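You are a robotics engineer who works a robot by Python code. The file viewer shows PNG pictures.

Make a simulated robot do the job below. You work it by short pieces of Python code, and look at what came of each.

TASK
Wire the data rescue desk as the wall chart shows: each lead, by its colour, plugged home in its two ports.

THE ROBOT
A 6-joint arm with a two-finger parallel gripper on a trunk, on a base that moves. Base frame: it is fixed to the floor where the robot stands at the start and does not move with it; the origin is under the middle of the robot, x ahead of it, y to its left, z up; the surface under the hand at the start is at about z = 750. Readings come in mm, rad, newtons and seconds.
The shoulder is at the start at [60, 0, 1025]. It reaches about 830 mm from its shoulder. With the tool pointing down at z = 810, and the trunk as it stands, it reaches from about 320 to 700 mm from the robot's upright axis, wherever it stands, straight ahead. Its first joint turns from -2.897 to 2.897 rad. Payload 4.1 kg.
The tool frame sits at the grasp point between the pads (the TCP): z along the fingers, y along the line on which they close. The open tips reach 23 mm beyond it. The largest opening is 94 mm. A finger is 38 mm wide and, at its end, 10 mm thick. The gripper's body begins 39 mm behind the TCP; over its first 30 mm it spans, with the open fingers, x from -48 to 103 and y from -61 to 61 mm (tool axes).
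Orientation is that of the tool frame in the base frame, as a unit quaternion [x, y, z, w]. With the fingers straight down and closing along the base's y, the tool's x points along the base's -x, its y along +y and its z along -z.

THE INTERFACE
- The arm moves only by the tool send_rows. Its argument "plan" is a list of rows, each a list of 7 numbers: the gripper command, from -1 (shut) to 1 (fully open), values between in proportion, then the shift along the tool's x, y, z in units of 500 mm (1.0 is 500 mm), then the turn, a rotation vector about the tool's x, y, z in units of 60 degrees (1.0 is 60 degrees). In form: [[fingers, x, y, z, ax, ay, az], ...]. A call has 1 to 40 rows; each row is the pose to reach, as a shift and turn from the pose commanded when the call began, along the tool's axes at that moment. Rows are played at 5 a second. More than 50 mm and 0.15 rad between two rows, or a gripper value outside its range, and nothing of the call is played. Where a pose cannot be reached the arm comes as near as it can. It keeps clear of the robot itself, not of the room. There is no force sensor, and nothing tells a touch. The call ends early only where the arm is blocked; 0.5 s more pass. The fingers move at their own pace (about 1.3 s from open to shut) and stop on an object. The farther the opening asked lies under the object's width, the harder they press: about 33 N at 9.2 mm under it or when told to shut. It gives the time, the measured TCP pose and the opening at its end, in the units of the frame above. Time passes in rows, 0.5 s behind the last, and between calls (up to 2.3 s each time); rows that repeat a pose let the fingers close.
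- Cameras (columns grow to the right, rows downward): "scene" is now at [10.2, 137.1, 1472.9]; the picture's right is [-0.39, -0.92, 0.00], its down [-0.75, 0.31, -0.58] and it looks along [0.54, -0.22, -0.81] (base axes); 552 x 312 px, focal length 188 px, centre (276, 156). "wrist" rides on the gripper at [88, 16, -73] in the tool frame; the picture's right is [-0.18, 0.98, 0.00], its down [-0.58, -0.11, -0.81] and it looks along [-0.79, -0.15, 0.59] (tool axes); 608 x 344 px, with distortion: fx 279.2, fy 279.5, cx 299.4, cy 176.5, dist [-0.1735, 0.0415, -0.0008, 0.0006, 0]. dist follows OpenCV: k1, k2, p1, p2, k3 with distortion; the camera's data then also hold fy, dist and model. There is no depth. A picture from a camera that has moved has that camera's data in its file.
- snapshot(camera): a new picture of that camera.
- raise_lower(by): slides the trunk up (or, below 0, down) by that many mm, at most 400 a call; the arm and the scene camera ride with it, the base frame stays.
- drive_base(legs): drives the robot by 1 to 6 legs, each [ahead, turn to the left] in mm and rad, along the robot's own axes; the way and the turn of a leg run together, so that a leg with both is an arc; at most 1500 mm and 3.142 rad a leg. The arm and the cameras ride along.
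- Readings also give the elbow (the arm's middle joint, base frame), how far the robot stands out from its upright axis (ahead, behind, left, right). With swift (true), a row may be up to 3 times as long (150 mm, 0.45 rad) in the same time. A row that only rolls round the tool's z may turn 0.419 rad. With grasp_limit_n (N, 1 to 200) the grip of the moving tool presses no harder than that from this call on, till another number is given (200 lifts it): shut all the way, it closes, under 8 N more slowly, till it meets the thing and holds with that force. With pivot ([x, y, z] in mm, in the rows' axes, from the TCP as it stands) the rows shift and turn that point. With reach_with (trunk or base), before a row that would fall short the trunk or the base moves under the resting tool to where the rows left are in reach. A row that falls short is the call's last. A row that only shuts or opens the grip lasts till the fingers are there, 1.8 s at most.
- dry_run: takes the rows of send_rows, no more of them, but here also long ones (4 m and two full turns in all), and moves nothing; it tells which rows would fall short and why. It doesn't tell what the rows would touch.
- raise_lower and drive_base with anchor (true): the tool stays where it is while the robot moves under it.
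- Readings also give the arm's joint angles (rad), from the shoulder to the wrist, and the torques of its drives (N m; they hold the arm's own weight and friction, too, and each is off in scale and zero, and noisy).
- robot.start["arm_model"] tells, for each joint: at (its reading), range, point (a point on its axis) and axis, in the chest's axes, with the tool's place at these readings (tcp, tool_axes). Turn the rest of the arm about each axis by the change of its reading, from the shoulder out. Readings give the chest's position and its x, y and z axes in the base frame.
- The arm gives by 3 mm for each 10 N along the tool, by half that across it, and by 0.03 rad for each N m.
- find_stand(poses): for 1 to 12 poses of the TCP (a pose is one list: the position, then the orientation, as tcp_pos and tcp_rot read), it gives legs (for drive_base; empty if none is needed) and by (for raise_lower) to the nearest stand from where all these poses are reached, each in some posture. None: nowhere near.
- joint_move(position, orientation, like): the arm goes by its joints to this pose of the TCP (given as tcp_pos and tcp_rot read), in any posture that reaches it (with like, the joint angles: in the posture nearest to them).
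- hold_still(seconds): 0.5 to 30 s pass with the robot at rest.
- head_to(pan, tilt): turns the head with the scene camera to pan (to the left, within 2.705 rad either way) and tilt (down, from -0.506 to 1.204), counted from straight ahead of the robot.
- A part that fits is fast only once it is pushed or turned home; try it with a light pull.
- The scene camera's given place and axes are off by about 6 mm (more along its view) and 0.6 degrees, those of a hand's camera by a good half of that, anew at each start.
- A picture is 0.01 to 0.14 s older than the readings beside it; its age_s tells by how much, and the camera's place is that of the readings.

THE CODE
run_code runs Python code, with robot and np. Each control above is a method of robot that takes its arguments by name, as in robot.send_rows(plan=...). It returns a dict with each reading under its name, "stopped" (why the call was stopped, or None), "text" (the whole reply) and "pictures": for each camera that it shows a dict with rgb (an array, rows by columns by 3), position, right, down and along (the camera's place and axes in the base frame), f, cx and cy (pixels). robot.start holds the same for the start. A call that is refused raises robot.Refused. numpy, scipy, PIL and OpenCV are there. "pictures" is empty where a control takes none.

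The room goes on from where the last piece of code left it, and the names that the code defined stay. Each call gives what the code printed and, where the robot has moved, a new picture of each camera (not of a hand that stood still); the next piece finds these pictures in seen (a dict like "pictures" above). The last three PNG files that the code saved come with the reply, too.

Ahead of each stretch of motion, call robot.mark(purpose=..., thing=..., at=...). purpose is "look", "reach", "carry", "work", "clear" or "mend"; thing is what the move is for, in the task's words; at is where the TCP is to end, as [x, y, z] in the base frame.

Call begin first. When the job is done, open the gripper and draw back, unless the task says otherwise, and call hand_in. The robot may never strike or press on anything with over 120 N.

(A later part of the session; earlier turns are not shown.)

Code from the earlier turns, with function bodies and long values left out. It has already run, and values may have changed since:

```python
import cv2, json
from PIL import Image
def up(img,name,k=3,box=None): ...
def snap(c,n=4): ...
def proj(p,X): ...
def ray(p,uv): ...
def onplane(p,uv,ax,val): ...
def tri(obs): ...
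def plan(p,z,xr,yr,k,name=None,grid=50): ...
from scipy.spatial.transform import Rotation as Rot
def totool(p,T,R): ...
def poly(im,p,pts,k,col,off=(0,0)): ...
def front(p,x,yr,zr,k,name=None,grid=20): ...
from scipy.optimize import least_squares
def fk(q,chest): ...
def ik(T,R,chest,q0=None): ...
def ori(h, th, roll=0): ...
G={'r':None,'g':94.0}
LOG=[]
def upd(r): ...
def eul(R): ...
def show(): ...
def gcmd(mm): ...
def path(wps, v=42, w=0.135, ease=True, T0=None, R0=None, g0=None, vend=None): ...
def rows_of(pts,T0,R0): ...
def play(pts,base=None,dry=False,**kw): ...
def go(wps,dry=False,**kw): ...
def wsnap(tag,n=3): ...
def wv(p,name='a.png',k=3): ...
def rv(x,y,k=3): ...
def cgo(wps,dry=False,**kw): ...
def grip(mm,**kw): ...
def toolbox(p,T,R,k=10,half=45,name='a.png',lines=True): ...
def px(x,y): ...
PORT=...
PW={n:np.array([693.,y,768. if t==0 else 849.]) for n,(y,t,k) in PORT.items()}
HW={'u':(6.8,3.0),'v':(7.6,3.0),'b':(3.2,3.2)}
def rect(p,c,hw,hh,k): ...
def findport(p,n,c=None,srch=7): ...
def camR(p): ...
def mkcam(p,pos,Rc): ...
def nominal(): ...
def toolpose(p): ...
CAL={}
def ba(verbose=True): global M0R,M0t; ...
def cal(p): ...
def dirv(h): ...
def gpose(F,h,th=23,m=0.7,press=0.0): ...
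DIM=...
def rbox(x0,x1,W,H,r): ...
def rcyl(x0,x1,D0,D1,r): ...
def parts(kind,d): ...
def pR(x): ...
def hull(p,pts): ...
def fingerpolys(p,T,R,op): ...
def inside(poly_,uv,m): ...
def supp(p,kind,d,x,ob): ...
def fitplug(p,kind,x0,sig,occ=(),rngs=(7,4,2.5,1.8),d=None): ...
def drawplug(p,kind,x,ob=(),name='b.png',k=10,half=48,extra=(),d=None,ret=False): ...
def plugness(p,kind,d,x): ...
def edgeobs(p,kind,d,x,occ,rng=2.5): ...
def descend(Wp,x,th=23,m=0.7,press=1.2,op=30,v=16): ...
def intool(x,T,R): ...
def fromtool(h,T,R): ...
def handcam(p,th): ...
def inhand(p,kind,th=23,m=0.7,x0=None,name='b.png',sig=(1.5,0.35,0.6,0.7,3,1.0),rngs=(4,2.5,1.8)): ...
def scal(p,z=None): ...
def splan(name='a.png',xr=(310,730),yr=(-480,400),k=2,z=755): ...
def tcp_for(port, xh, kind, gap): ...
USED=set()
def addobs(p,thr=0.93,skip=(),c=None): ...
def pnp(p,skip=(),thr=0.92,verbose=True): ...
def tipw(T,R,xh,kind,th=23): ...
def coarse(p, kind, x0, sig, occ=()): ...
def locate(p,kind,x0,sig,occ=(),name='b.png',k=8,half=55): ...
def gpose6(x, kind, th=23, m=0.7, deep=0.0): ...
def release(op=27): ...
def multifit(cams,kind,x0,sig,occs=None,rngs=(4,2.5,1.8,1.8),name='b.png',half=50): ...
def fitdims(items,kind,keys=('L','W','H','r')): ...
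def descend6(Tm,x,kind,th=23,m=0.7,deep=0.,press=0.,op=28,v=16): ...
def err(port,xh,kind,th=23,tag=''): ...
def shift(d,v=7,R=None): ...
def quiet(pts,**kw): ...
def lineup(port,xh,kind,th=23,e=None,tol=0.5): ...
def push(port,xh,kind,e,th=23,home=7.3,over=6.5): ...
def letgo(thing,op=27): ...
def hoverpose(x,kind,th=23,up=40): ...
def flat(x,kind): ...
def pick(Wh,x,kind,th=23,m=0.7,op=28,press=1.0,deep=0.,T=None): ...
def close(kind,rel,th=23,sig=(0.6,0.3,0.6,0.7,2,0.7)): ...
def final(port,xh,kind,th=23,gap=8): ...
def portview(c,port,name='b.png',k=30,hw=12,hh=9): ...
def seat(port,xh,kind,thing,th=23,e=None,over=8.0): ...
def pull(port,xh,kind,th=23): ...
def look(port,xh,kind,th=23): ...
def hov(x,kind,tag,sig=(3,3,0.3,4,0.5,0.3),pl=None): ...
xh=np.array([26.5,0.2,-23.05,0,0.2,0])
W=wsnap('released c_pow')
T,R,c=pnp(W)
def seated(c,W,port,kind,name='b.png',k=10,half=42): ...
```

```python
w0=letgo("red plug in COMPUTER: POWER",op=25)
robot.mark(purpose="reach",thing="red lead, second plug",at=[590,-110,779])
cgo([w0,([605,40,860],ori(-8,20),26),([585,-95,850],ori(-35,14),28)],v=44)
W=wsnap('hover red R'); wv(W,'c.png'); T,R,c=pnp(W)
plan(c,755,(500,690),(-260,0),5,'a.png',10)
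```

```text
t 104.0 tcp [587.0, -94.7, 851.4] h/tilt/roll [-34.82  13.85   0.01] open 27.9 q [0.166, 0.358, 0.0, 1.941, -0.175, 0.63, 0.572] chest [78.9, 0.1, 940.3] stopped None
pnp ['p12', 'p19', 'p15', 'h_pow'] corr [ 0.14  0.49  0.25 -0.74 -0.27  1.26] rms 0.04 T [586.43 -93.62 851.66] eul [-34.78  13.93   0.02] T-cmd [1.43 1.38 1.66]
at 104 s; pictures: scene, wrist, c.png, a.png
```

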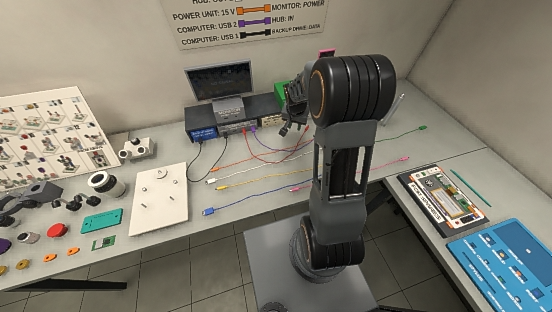

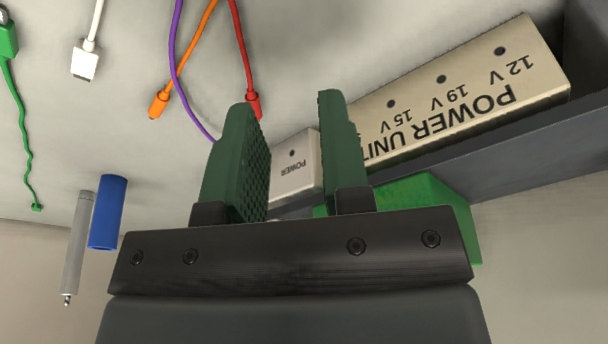

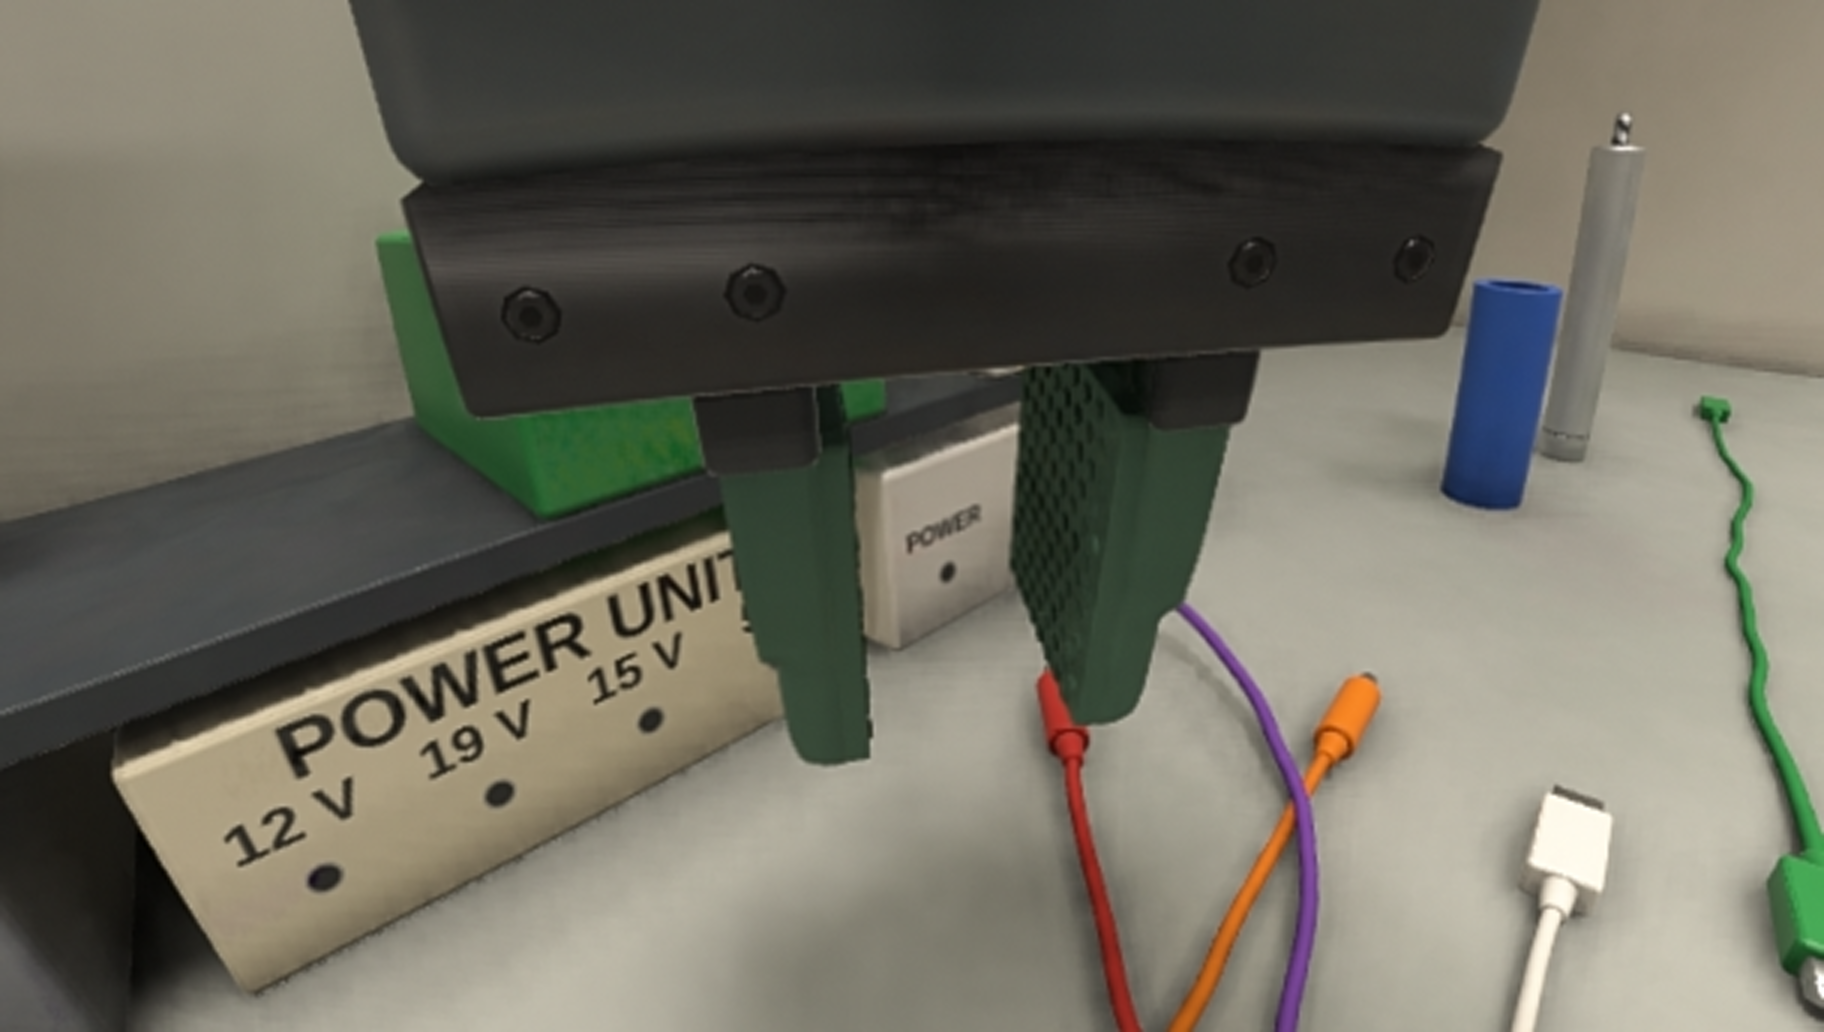

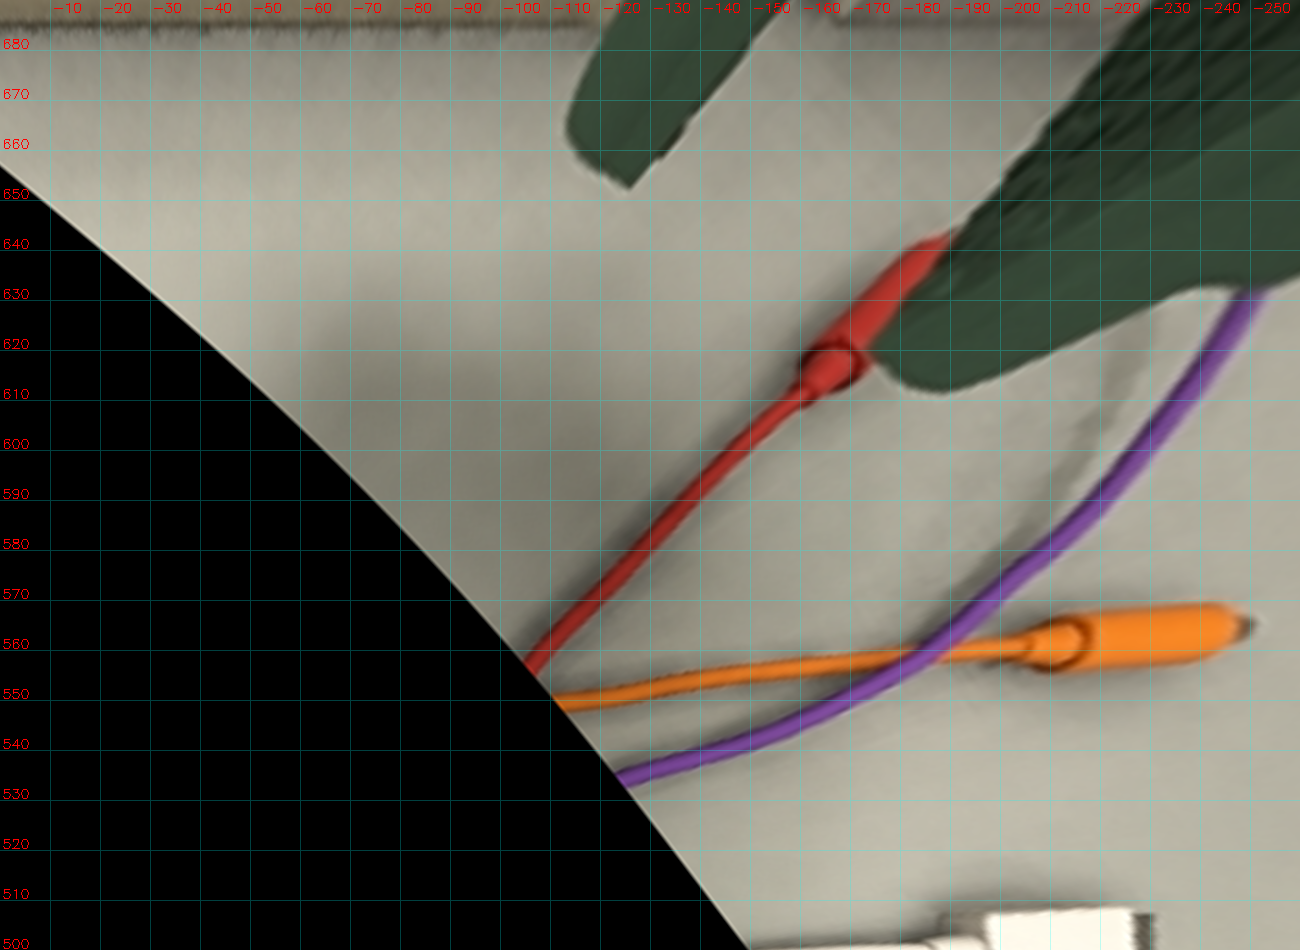

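```python
x=locate(c,'b',flat(np.array([636,-187,0,-46.]),'b'),[3,3,0.3,4,0.3,0.01],fingerpolys(c,T,R,W['open']),name=None)
Th,Rh=hoverpose(flat(x,'b'),'b',12,up=32)
cgo([(Th,Rh,26)],v=36)
x=hov(flat(x,'b'),'b','red R')
```

```text
plug [ 635.67 -185.15  755.85  -45.99    0.02   -0.  ] sd [0.46 0.56 0.3  0.73 0.3  0.01] rms 0.30 n 29
t 105.5 tcp [618.0, -163.8, 809.0] h/tilt/roll [-45.81  12.09  -0.  ] open 26.1 q [0.293, 0.578, 0.0, 1.733, -0.169, 0.653, 0.634] chest [78.8, 0.1, 940.3] stopped None
plug [ 635.28 -184.79  755.92  -44.97    0.02    0.  ] sd [0.25 0.32 0.28 0.27 0.47 0.01] rms 0.34 n 87
at 106 s; pictures: scene, wrist, c.png, a.png
```

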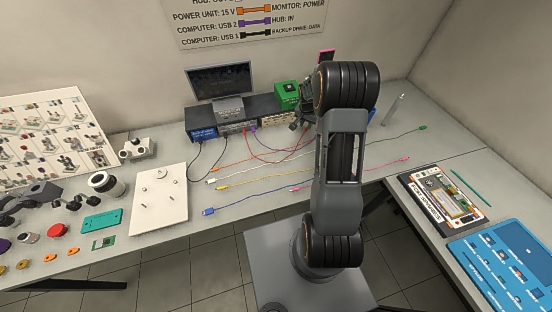

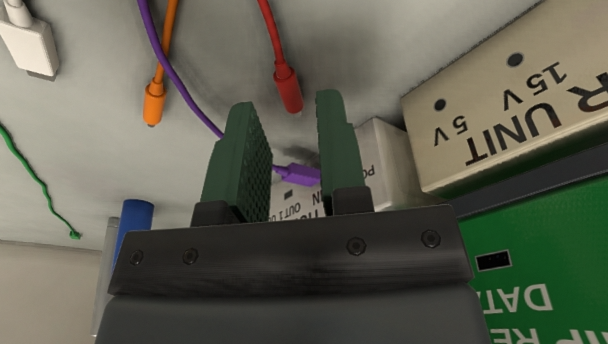

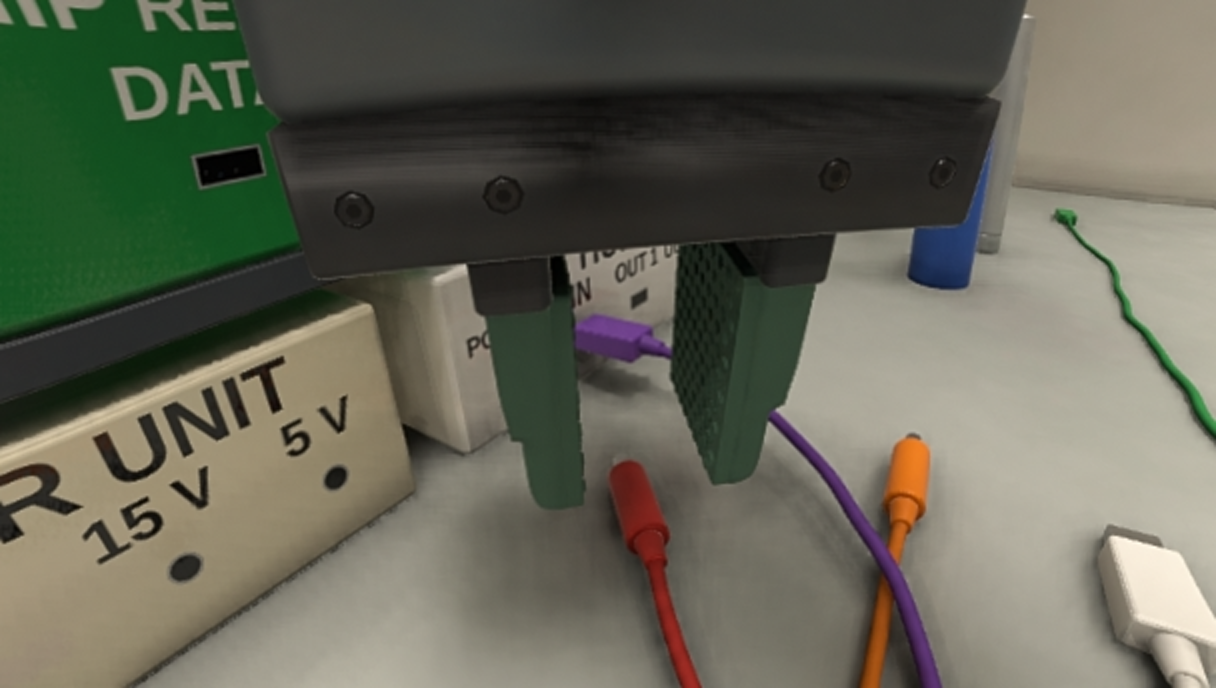

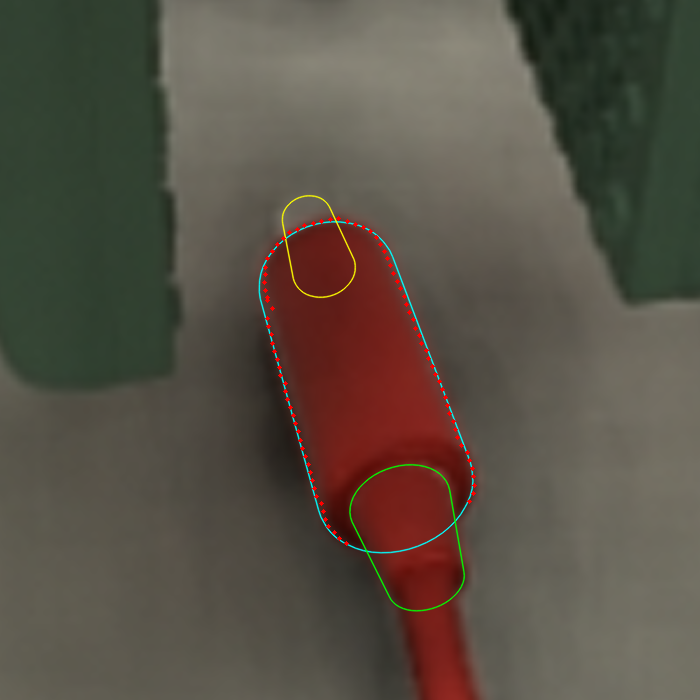

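```python
xRR=x.copy()
def handmask(p):
    m=np.zeros(p['rgb'].shape[:2],np.uint8); ct=mkcam(p,CAL['Mt'],CAL['MR']); op=p.get('open',94.2)
    cv2.fillPoly(m,[np.int32([[121,226],[456,200],[477,280],[495,344],[90,344],[104,290]])],1)
    for s_ in(1,-1):
        pts=np.array([[x,s_*(op/2+y),z] for x in(-20,20) for y,z in((0,24),(12,24),(16,0),(0,-40),(18,-40))]); cv2.fillConvexPoly(m,np.int32(hull(ct,pts)[0]),1)
    return cv2.dilate(m,np.ones((3,3),np.uint8))
KP=4
def grab(c,X,hw,hh,mask):
    zs=X[2]+np.arange(hh,-hh-1e-6,-1/KP); ys=X[1]+np.arange(hw,-hw-1e-6,-1/KP); Z,Y=np.meshgrid(zs,ys,indexing='ij'); P=np.stack([np.full_like(Z,X[0]),Y,Z],-1)
    d=(P-c['position']); 
    if (d@c['along']).min()<30 or np.abs((d@c['right'])/(d@c['along'])).max()>1.6: return None,0
    uv=proj(c,P).astype(np.float32)-0.5
    if uv.min()<1 or uv[...,0].max()>606 or uv[...,1].max()>342: return None,0
    if cv2.remap(mask,uv[...,0],uv[...,1],cv2.INTER_NEAREST).any(): return None,0
    res=min(np.linalg.norm(uv[0,0]-uv[0,-1])/(2*hw),np.linalg.norm(uv[0,0]-uv[-1,0])/(2*hh))
    g=cv2.remap(c['rgb'].astype(np.float32).mean(-1),uv[...,0],uv[...,1],cv2.INTER_CUBIC)
    return cv2.GaussianBlur(g,(0,0),0.45*KP),res
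cands=[]
for n in PORT:
    for dy in(-9,9): cands.append(PW[n]+[0,dy,16.5])
for (y0,y1,t) in((245,310,0),(90,170,0),(-105,-22,0),(-264,-247,0),(118,182,1),(-155,-88,1),(-305,-238,1)):
    for y in np.linspace(y0,y1,int((y1-y0)/16)+1): cands.append(np.array([688.55+0.0005*y,y,PW['p12' if t==0 else 'chip'][2]+31.5]))
ix={}
for j,p in enumerate(LOG): ix.setdefault(p['tag'],j)
REF=[(t,CAL['cams'][ix[t]]) for t in('prerod','rod','standoff usb2','hover purple R','standoff h_in')]
su=set(USED)
for t,sk in(('standoff c_usb1',('c_usb1',)),('standoff c_pow',('c_pow',))): REF.append((t,pnp(LOG[ix[t]],skip=sk,verbose=False)[2]))
FEAT={}
def addref(tag,c,bad=lambda X:False):
    m=handmask(c)
    for j,X in enumerate(cands):
        if bad(X): continue
        g,res=grab(c,X,8,7,m)
        if g is None or g.std()<7 or res<0.55: continue
        gy,gx=np.gradient(g); ev=np.linalg.eigvalsh(np.cov(np.stack([gx.ravel(),gy.ravel()])))
        if ev[0]/ev[1]<0.12: continue
        FEAT.setdefault(j,[]).append((res,g,tag))
for t,c in REF: addref(t,c,(lambda X:-160<X[1]<-80) if t in('prerod','rod') else (lambda X:False))
def findfeats(c,p,srch=2.0):
    m=handmask(p); out=[]
    for j,L in FEAT.items():
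        g,res=grab(c,cands[j],8+srch,7+srch,m)
        if g is None or res<0.5: continue
        best=None
        for r0,t,tag in L:
            M=cv2.matchTemplate(g,t,cv2.TM_CCOEFF_NORMED); a,b=np.unravel_index(M.argmax(),M.shape)
            if M.max()<0.9 or min(a,b)<1 or max(a,b)>=M.shape[0]-1: continue
            da=0.5*(M[a-1,b]-M[a+1,b])/(M[a-1,b]-2*M[a,b]+M[a+1,b]); db=0.5*(M[a,b-1]-M[a,b+1])/(M[a,b-1]-2*M[a,b]+M[a,b+1])
            sh=np.array([0,srch-(b+db)/KP,srch-(a+da)/KP])
            if best is None or r0>best[0]: best=(r0,sh)
        if best: out.append(('f%d'%j,cands[j],proj(c,cands[j]+best[1])))
    return out
def pnp(p,skip=(),thr=0.9,verbose=True,ports=True):
    T0,R0=toolpose(p); c=cal(p); ob=[]; m=handmask(p)
    for it in range(2):
        ob=[]
        for n in PORT:
            if n in USED or n in skip or not ports: continue
            d=findport(c,n,srch=2.5)
            if d is None or d['sc']<(thr if n not in('chip','bk_data','bk_pow') else thr-0.12): continue
            a,b=HW[PORT[n][2]]
            if abs(d['size'][0]-2*a)>1.3 or abs(d['size'][1]-2*b)>1.3 or grab(c,PW[n],a+1.5,b+1.5,m)[0] is None: continue
            ob.append((n,PW[n],d['uv']))
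        np_=len(ob); ob+=findfeats(c,p,3.0 if it==0 else 1.5)
        def cam(z):
            R=Rot.from_rotvec(z[3:]/1000).as_matrix()@R0; T=T0+z[:3]; return T,R,mkcam(p,T+R@CAL['Mt'],R@CAL['MR'])
        f=lambda z:np.r_[np.array([(proj(cam(z)[2],X)-uv)/(0.12 if k<np_ else 0.25) for k,(n,X,uv) in enumerate(ob)]).ravel(),z[:3]/0.55,z[3:]/1.5]
        s=least_squares(f,np.zeros(6),loss='soft_l1',f_scale=1.5); T,R,c=cam(s.x)
    G['nob']=(np_,len(ob)-np_)
    if verbose: print('pnp',[o[0] for o in ob[:np_]],'+%d labels'%(len(ob)-np_),'corr',s.x,'rms %.2f'%(np.std([proj(c,X)-uv for n,X,uv in ob]) if ob else 0),'T',T,'eul',eul(R))
    return T,R,c
print(len(FEAT),len(cands))
for t in('lined h_in','pushed bk_data','lined c_usb1','lined c_pow','hover red L'):
    print(t); pnp(LOG[ix[t]]); pnp(LOG[ix[t]],ports=False)
```

```text
70 70
lined h_in
pnp ['p15', 'p5', 'h_pow', 'h_out2', 'chip'] +11 labels corr [ 0.36  0.13  0.63  0.24 -0.15 -0.71] rms 0.08 T [ 650.51 -235.42  794.02] eul [ 0.23 23.17  0.23]
pnp [] +11 labels corr [ 0.38  0.13  0.67  0.03 -0.25 -0.45] rms 0.09 T [ 650.53 -235.42  794.05] eul [ 0.24 23.17  0.21]
pushed bk_data
pnp ['c_vid', 'm_pow'] +15 labels corr [ 0.64  0.08 -0.02  0.97 -0.52 -0.05] rms 0.17 T [661.07 297.63 796.05] eul [ 0.05 22.2  -0.23]
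pnp [] +15 labels corr [ 0.45  0.14  0.02  1.13 -0.85  0.31] rms 0.10 T [660.88 297.69 796.08] eul [ 0.07 22.22 -0.22]
lined c_usb1
pnp ['bk_pow', 'p12', 'p19'] +18 labels corr [ 0.31  0.49 -0.49  3.17 -0.68  0.79] rms 0.11 T [648.89 191.15 795.71] eul [ 0.04 23.24 -0.07]
pnp [] +18 labels corr [ 0.28  0.48 -0.46  3.07  0.03  0.58] rms 0.11 T [648.85 191.14 795.74] eul [ 0.03 23.2  -0.08]
lined c_pow
pnp ['bk_pow', 'c_vid', 'p12', 'p19', 'p15', 'p5'] +20 labels corr [ 0.5  -0.38 -1.11  0.34 -3.27 -0.8 ] rms 0.19 T [652.   109.5  795.11] eul [ 0.37 23.11  0.19]
pnp [] +20 labels corr [ 0.4  -0.34 -0.98  0.18 -0.02 -1.38] rms 0.17 T [651.9  109.54 795.24] eul [ 0.34 22.92  0.18]
hover red L
pnp ['p15', 'p5'] +4 labels corr [ 0.74 -0.33 -0.72 -0.48 -0.96 -0.08] rms 0.15 T [ 628.01 -114.71  819.68] eul [90.1  23.08  0.08]
pnp [] +4 labels corr [ 0.44 -0.62 -0.53 -0.32  0.1  -0.11] rms 0.06 T [ 627.72 -115.01  819.87] eul [90.1  23.09  0.14]
at 106 s; pictures: none, as the robot has not moved
```

```python
DIM['b'].update(W=11.5,H=11.5)
def getplug(x,kind,th,op,m,press=1.0,deep=0.,isflat=True):
    x=flat(x,kind) if isflat else x
    rel=pick(G['Wh'],x,kind,th=th,op=op,m=m,press=press,deep=deep)
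    t=np.radians(th); xi=19*np.cos(t)+23*np.sin(t)+m
    if abs(rel[1])>(op-DIM[kind]['W'])/2-0.5 or abs(rel[0]-xi)>2.5: print('CHECK before closing'); Image.fromarray(G['imd']).save('b.png'); return None
    w=0.5 if kind!='b' else 0.7; xp=w*rel[0]+(1-w)*xi; rel=np.array([xp,0,rel[2]-(xp-rel[0])*np.tan(np.radians(43-th))])
    return close(kind,rel,th,sig=(0.4,0.25,0.5,0.6,0.8,0.01 if kind=='b' else 0.5))
xh=getplug(xRR,'b',12,24,1.0)
if xh is not None:
    wp=[(G['cT']+[-4,4,26],ori(-44,12),0),([605,-105,822],ori(-20,12),0),([612,-50,805],ori(-3,12),0)]+final('p19',xh,'b',12)
    robot.mark(purpose="carry",thing="red lead to POWER UNIT: 19 V",at=list(wp[-1][0]))
    cgo(wp,v=32); Image.open('b.png').save('a.png')
    e=look('p19',xh,'b',12); wv(G['W'],'c.png',2)
```

```text
down: T [ 616.71 -167.81  777.29] target [ 618.04 -167.56  776.45] plug [ 634.91 -185.1   756.26  -45.      0.22   -0.01] rel [ 25.13   0.51 -21.01] rms 0.47 [0.38, -24.06, -0.36, -4.07, -0.02, -0.31, -0.05]
opening 10.2
in hand [ 24.89   0.23 -21.08  -0.03   0.01   0.  ] (expected [ 24.9    0.1  -20.87] ) sd [0.38 0.19 0.28 0.6  0.8  0.01] rms 0.47 n 11
t 109.9 tcp [647.7, -40.8, 793.1] h/tilt/roll [ 0.13 11.93  0.1 ] open 10.2 q [0.086, 0.611, 0.0, 1.733, 0.033, 0.59, -0.115] chest [78.8, 0.2, 940.3] stopped None
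standoff tip-port [-7.43  1.93 -0.18] ang [ 0.18 -0.07  0.03] T-cmd [ 0.6   1.81 -0.14] tau [0.51, -24.85, -0.35, -4.09, -0.01, -0.42, 0.02]
pnp ['p12', 'p5', 'h_pow', 'h_out1'] +16 labels corr [ 0.06 -0.3  -0.48 -0.86 -0.4   0.92] rms 0.20 T [647.96 -41.04 792.55] eul [ 0.2  11.92  0.03]
in hand [ 24.78   0.15 -21.28   0.38  -2.18  -0.  ] (expected [ 24.89   0.23 -21.08] ) sd [0.38 0.18 0.3  0.44 1.48 0.5 ] rms 0.46 n 11
at 110 s; pictures: scene, wrist, a.png, b.png, c.png
```

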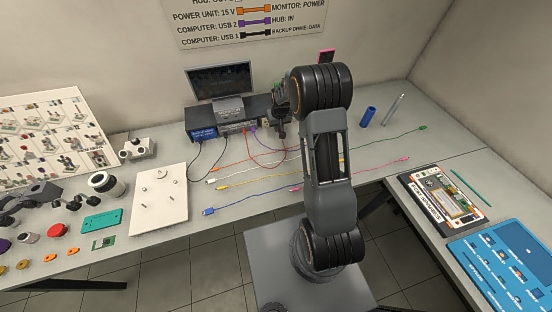

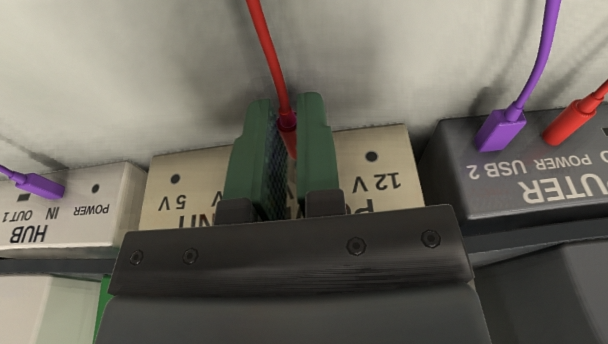

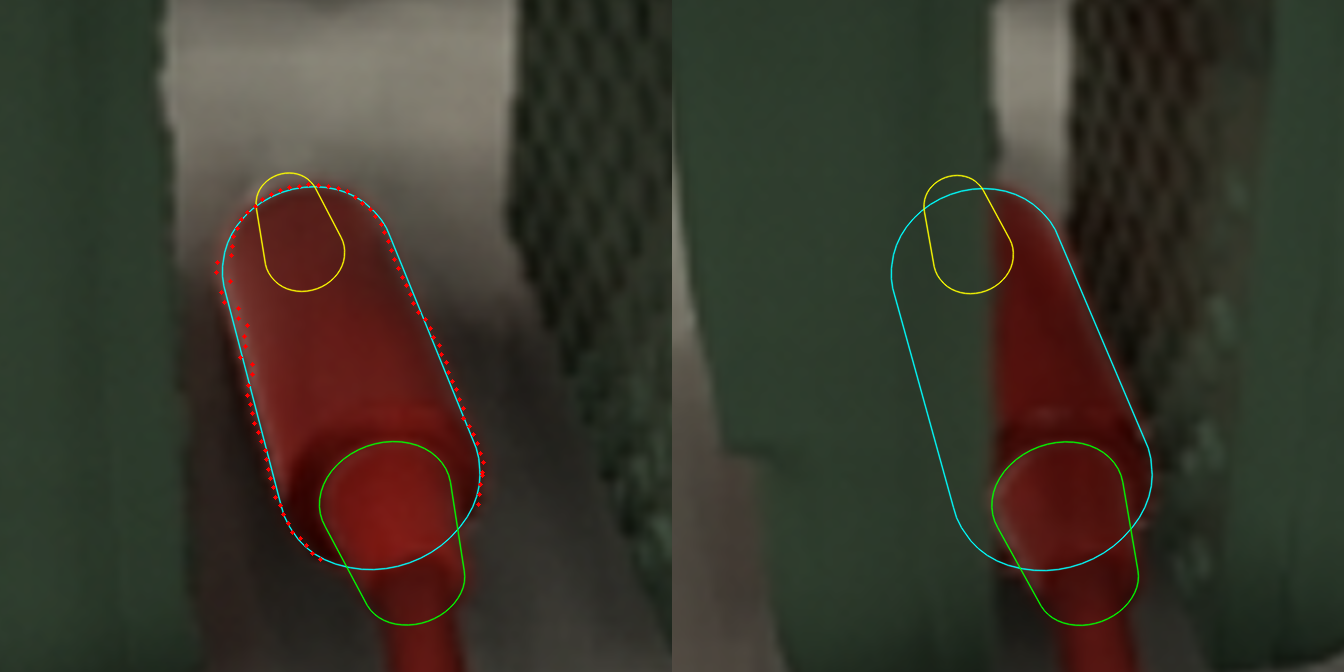

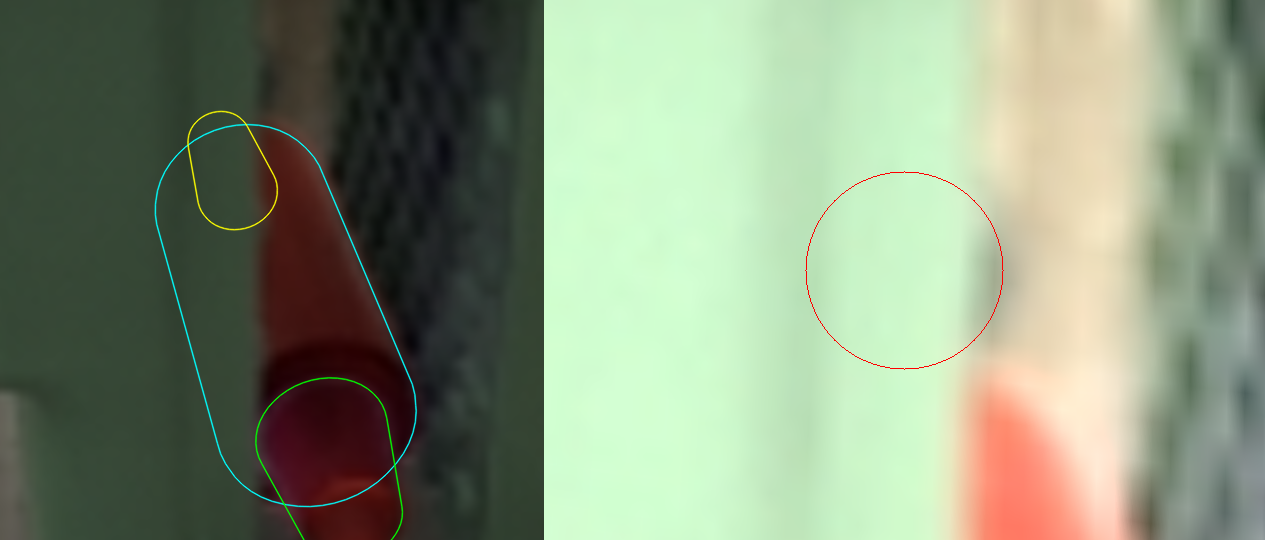

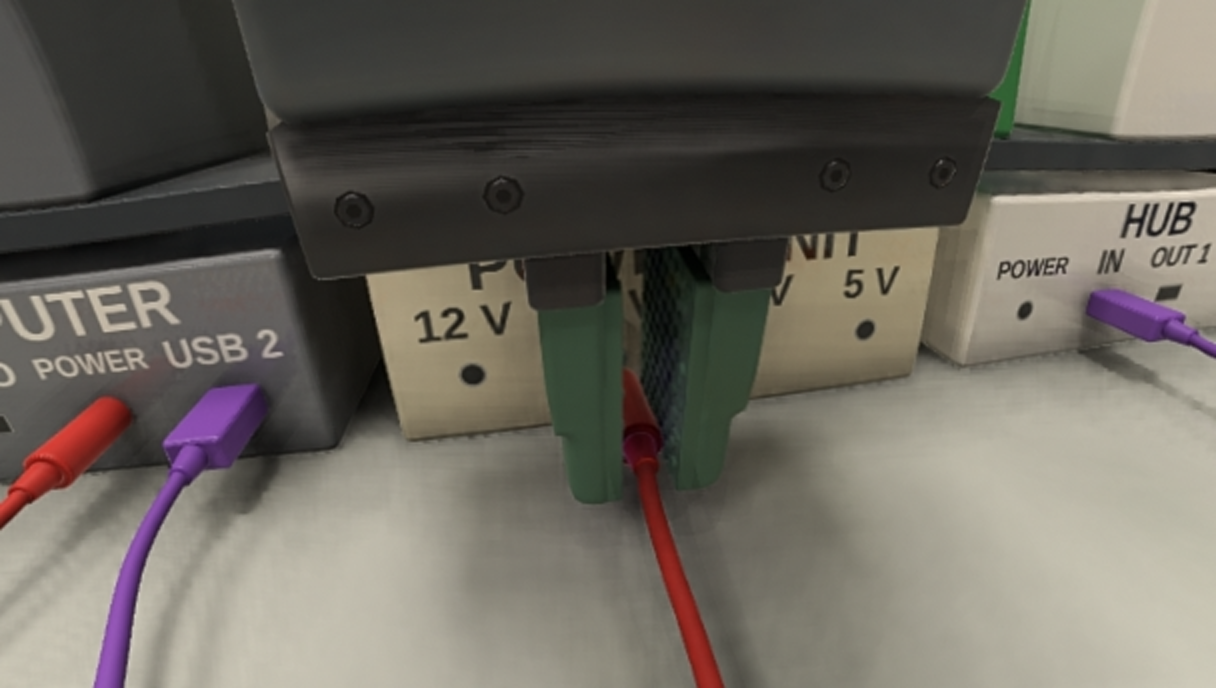

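```python
Image.fromarray(np.hstack([seated(G['c'],G['W'],'c_pow','b',None,9,34),seated(G['c'],G['W'],'c_usb2','u',None,9,34),seated(G['c'],G['W'],'h_in','u',None,9,34)])).save('a.png')
def final(port,xh,kind,th=23,gap=7):
    Tst=tcp_for(port,xh,kind,gap)+[0,-1.3,0]; return [(Tst+[-16,0,2],ori(0,th),0),(Tst,ori(0,th),0)]
xh=np.array([24.85,0.2,-21.1,0,0,0])
ok=seat('p19',xh,'b',"red plug into POWER UNIT: 19 V",th=12,e=e)
print(G['r']['chest position'])
```

```text
c_pow front-port [ 0.44 -0.11  0.08] ang [-2.76  3.59 -0.  ] sd [0.38 0.26 0.14 1.24 0.82 0.01] rms 0.38 n 106
c_usb2 front-port [-0.01  0.01  0.17] ang [-0.47  1.49  0.19] sd [0.51 0.23 0.17 0.98 0.87 0.7 ] rms 0.24 n 98
h_in front-port [0.24 0.01 0.14] ang [ 0.08 -0.28  0.58] sd [0.32 0.28 0.16 1.87 0.77 1.1 ] rms 0.31 n 87
lined tip-port [-3.06  0.65  0.32] ang [ 0.15 -0.19  0.04] T-cmd [0.11 2.51 0.11] tau [0.19, -24.43, -0.4, -4.17, -0.02, -0.41, 0.0]
lined tip-port [-1.24  0.05  0.08] ang [ 0.17 -0.15  0.05] T-cmd [0.06 2.54 0.02] tau [0.34, -24.44, -0.38, -4.58, -0.01, -0.32, 0.02]
pushed tip-port [ 8.11  0.08 -0.03] ang [ 0.29 -1.36  0.18] T-cmd [-7.68  2.5   0.74] tau [-1.11, -29.33, -0.29, -9.73, 0.13, -5.46, 0.03]
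pulled tip-port [8.08 0.05 0.08] ang [ 0.27 -0.17  0.09] T-cmd [ 1.35  2.51 -0.03] tau [1.78, -26.86, -0.24, -4.2, -0.21, -0.14, -0.02]
HOLDS
[78.8, 0.2, 940.4]
at 113 s; pictures: scene, wrist, a.png
```

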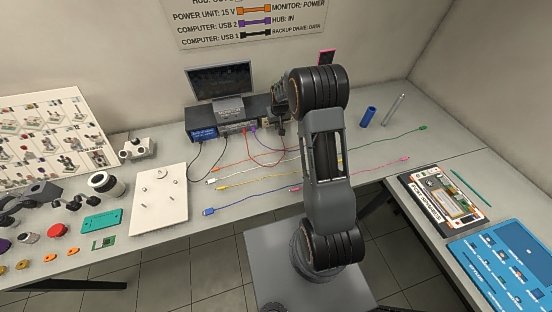

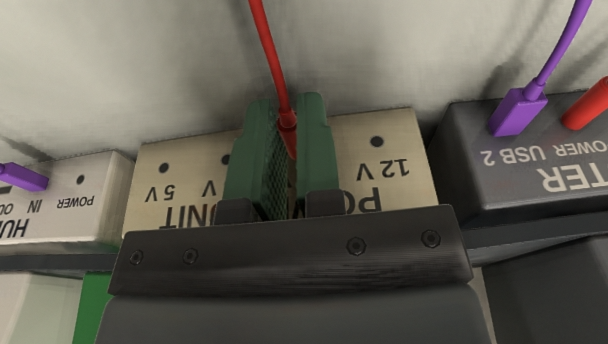

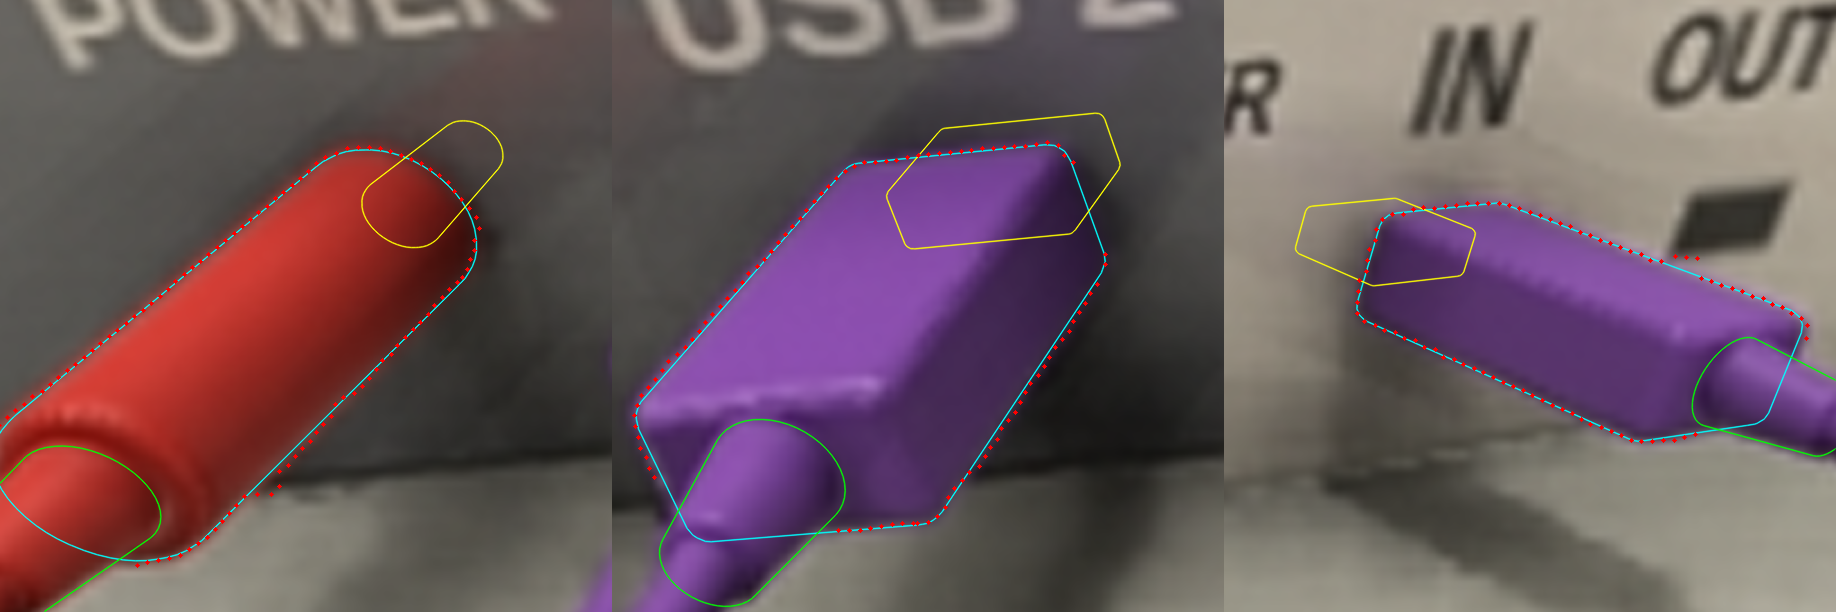

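```python
w0=letgo("red plug in POWER UNIT: 19 V",op=25)
x=flat(np.array([561,-238.5,0,-87.]),'b'); Th,Rh=hoverpose(x,'b',23,up=42)
robot.mark(purpose="reach",thing="orange lead, right plug",at=list(Th-[0,0,42]))
cgo([w0,([600,-120,850],ori(-35,18),24),(Th,Rh,22)],v=44)
x=hov(x,'b','orange R')
S=splan(xr=(330,730),yr=(-400,400))
plan(G['ch'],752.3,(520,620),(-270,-170),8,'b.png',10)
```

```text
t 117.7 tcp [559.8, -206.6, 820.9] h/tilt/roll [-86.96  23.01  -0.12] open 36.0 q [0.316, 0.489, 0.0, 1.874, -0.59, 0.717, 1.641] chest [78.5, -0.7, 940.4] stopped None
plug [ 562.03 -237.7   755.83  -85.93    0.23   -0.  ] sd [0.1  0.47 0.28 0.27 0.47 0.01] rms 0.24 n 83
at 118 s; pictures: scene, wrist, c.png, a.png, b.png
```

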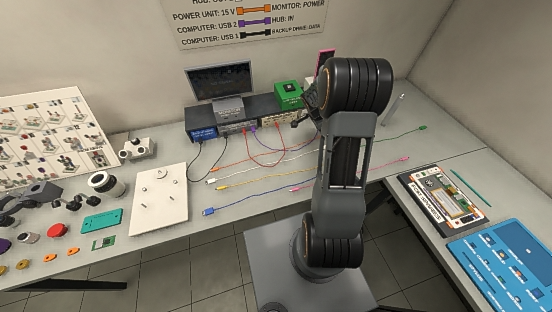

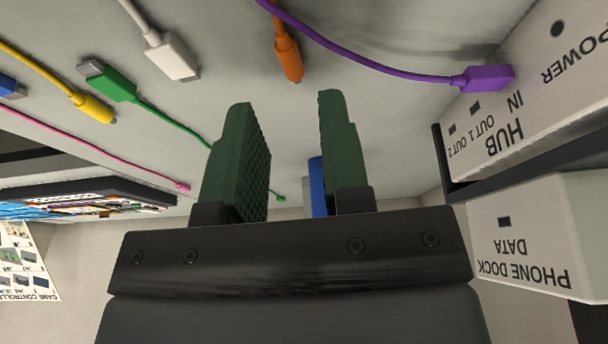

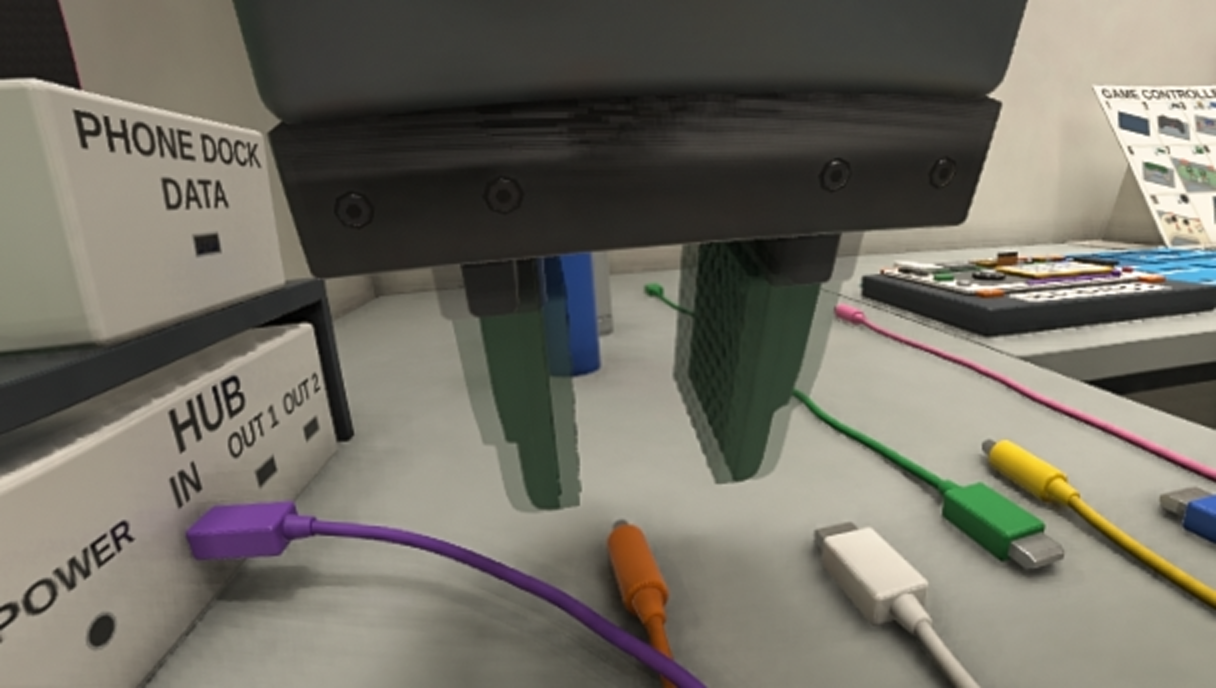

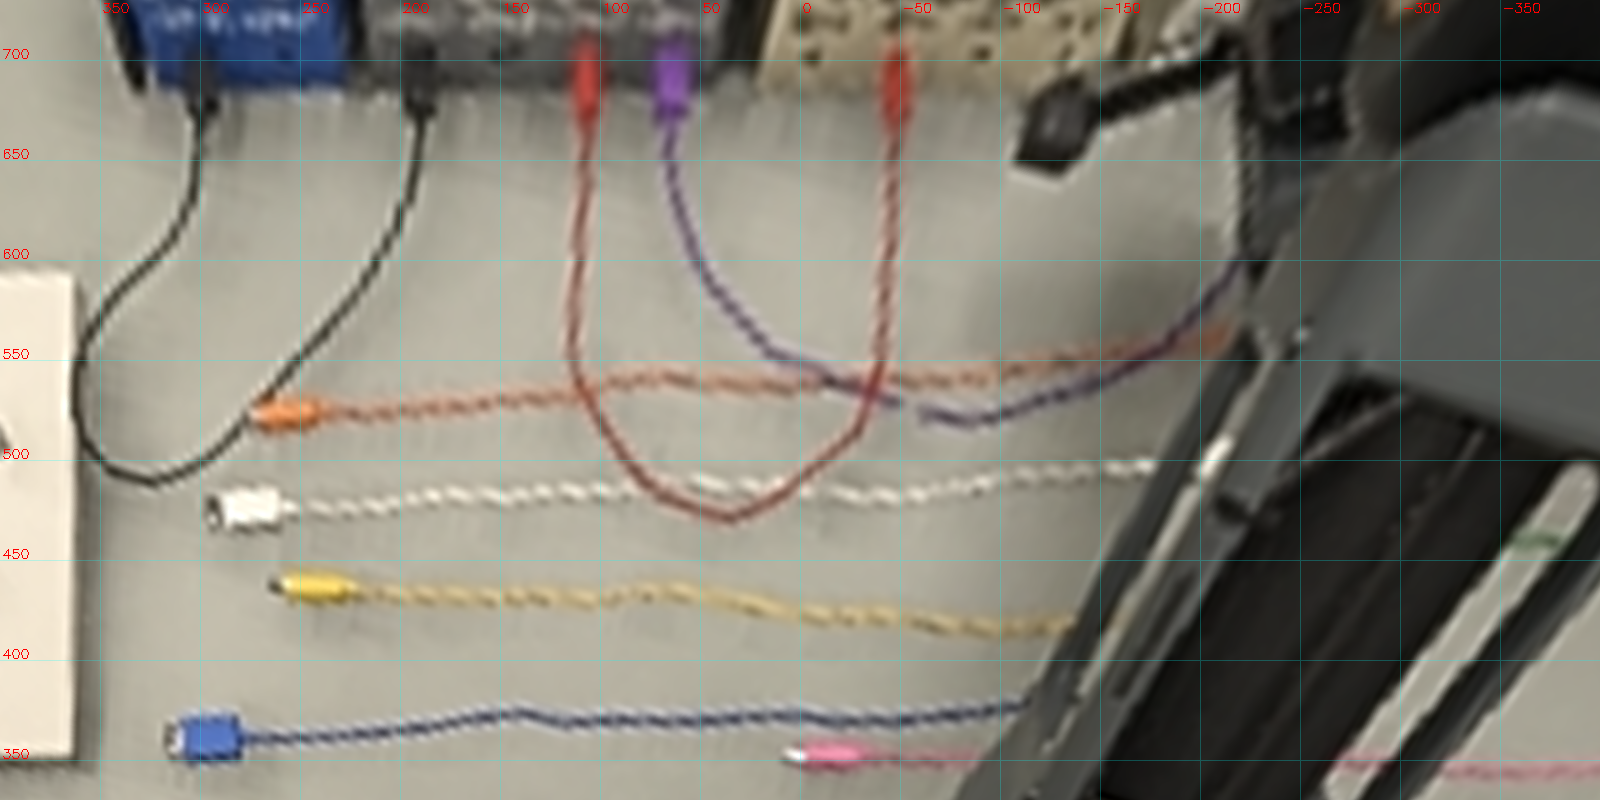

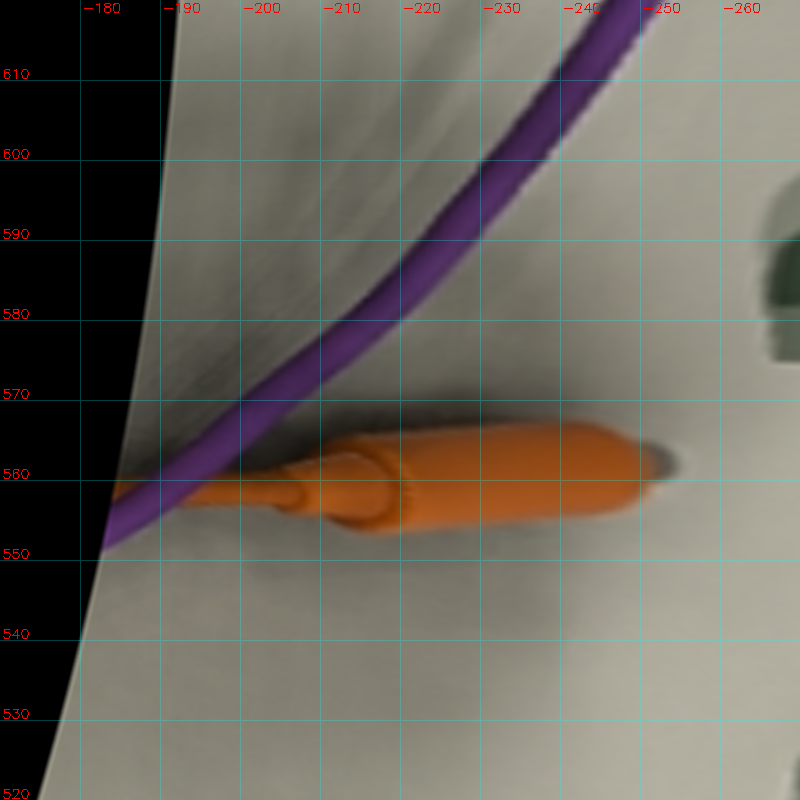

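```python
_path=path
def path(wps,v=42,w=0.135,ease=True,T0=None,R0=None,g0=None,vend=None):
    # the opening changes in one step (small changes would make the fingers open wider first)
    g0=G['g'] if g0 is None else g0
    pts=_path([(p,R,float(i+1)) for i,(p,R,g) in enumerate(wps)],v,w,ease,T0,R0,0.0)
    out=[];cur=g0
    for p,R,k in pts:
        g=wps[min(int(np.ceil(k-1e-6)),len(wps))-1][2] if k>0 else wps[0][2]
        if abs(g-cur)>=3.4: cur=g
        out.append((p,R,cur))
    return out
def pick(Wh,x,kind,th=23,m=0.7,op=28,press=1.0,deep=0.,T=None):
    Tm=toolpose(Wh)[0] if T is None else T
    Tg,Rg=gpose6(x,kind,th,m,deep); e=G['cT']-Tm; Tc=Tg+e-[0,0,press]; sw=G.pop('sweep',np.zeros(3))
    wp=[(Tc+sw+[0,0,0.4*(G['cT'][2]-Tc[2])],Rg,op)]+([(Tc+sw+[0,0,3.5],Rg,op)] if np.any(sw) else [])+[(Tc,Rg,op)]
    quiet(path(wp,T0=G['cT'],R0=G['cR'],v=14 if not np.any(sw) else 9))
    W=wsnap('down',2); T,R=toolpose(W); c=cal(W)
    xd,sd,r,ob=fitplug(c,kind,x,[1.0,1.0,0.5,3,0.7,0.7] ,fingerpolys(c,T,R,W['open']),(4,2.5,1.8))
    rel=ori(0,th)@R.T@(xd[:3]-T); print('down: T',T,'target',Tg,'plug',xd,'rel',rel,'rms %.2f'%r.std(),'open',W['open'])
    G['imd']=drawplug(c,kind,xd,ob,half=42,k=8,ret=True)
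    return rel
xO=x.copy(); G['sweep']=dirv(x[3])*10
xh=getplug(xO,'b',23,18.5,0.4,press=1.3); wv(LOG[-1],'c.png',2)
```

```text
down: T [ 560.5  -212.71  778.69] target [ 560.13 -210.89  778.6 ] plug [ 563.18 -236.9   756.22  -85.4     0.64    0.07] rel [ 24.3    0.93 -22.5 ] rms 0.45 open 18.8
CHECK before closing
at 120 s; pictures: scene, wrist, b.png, c.png
```

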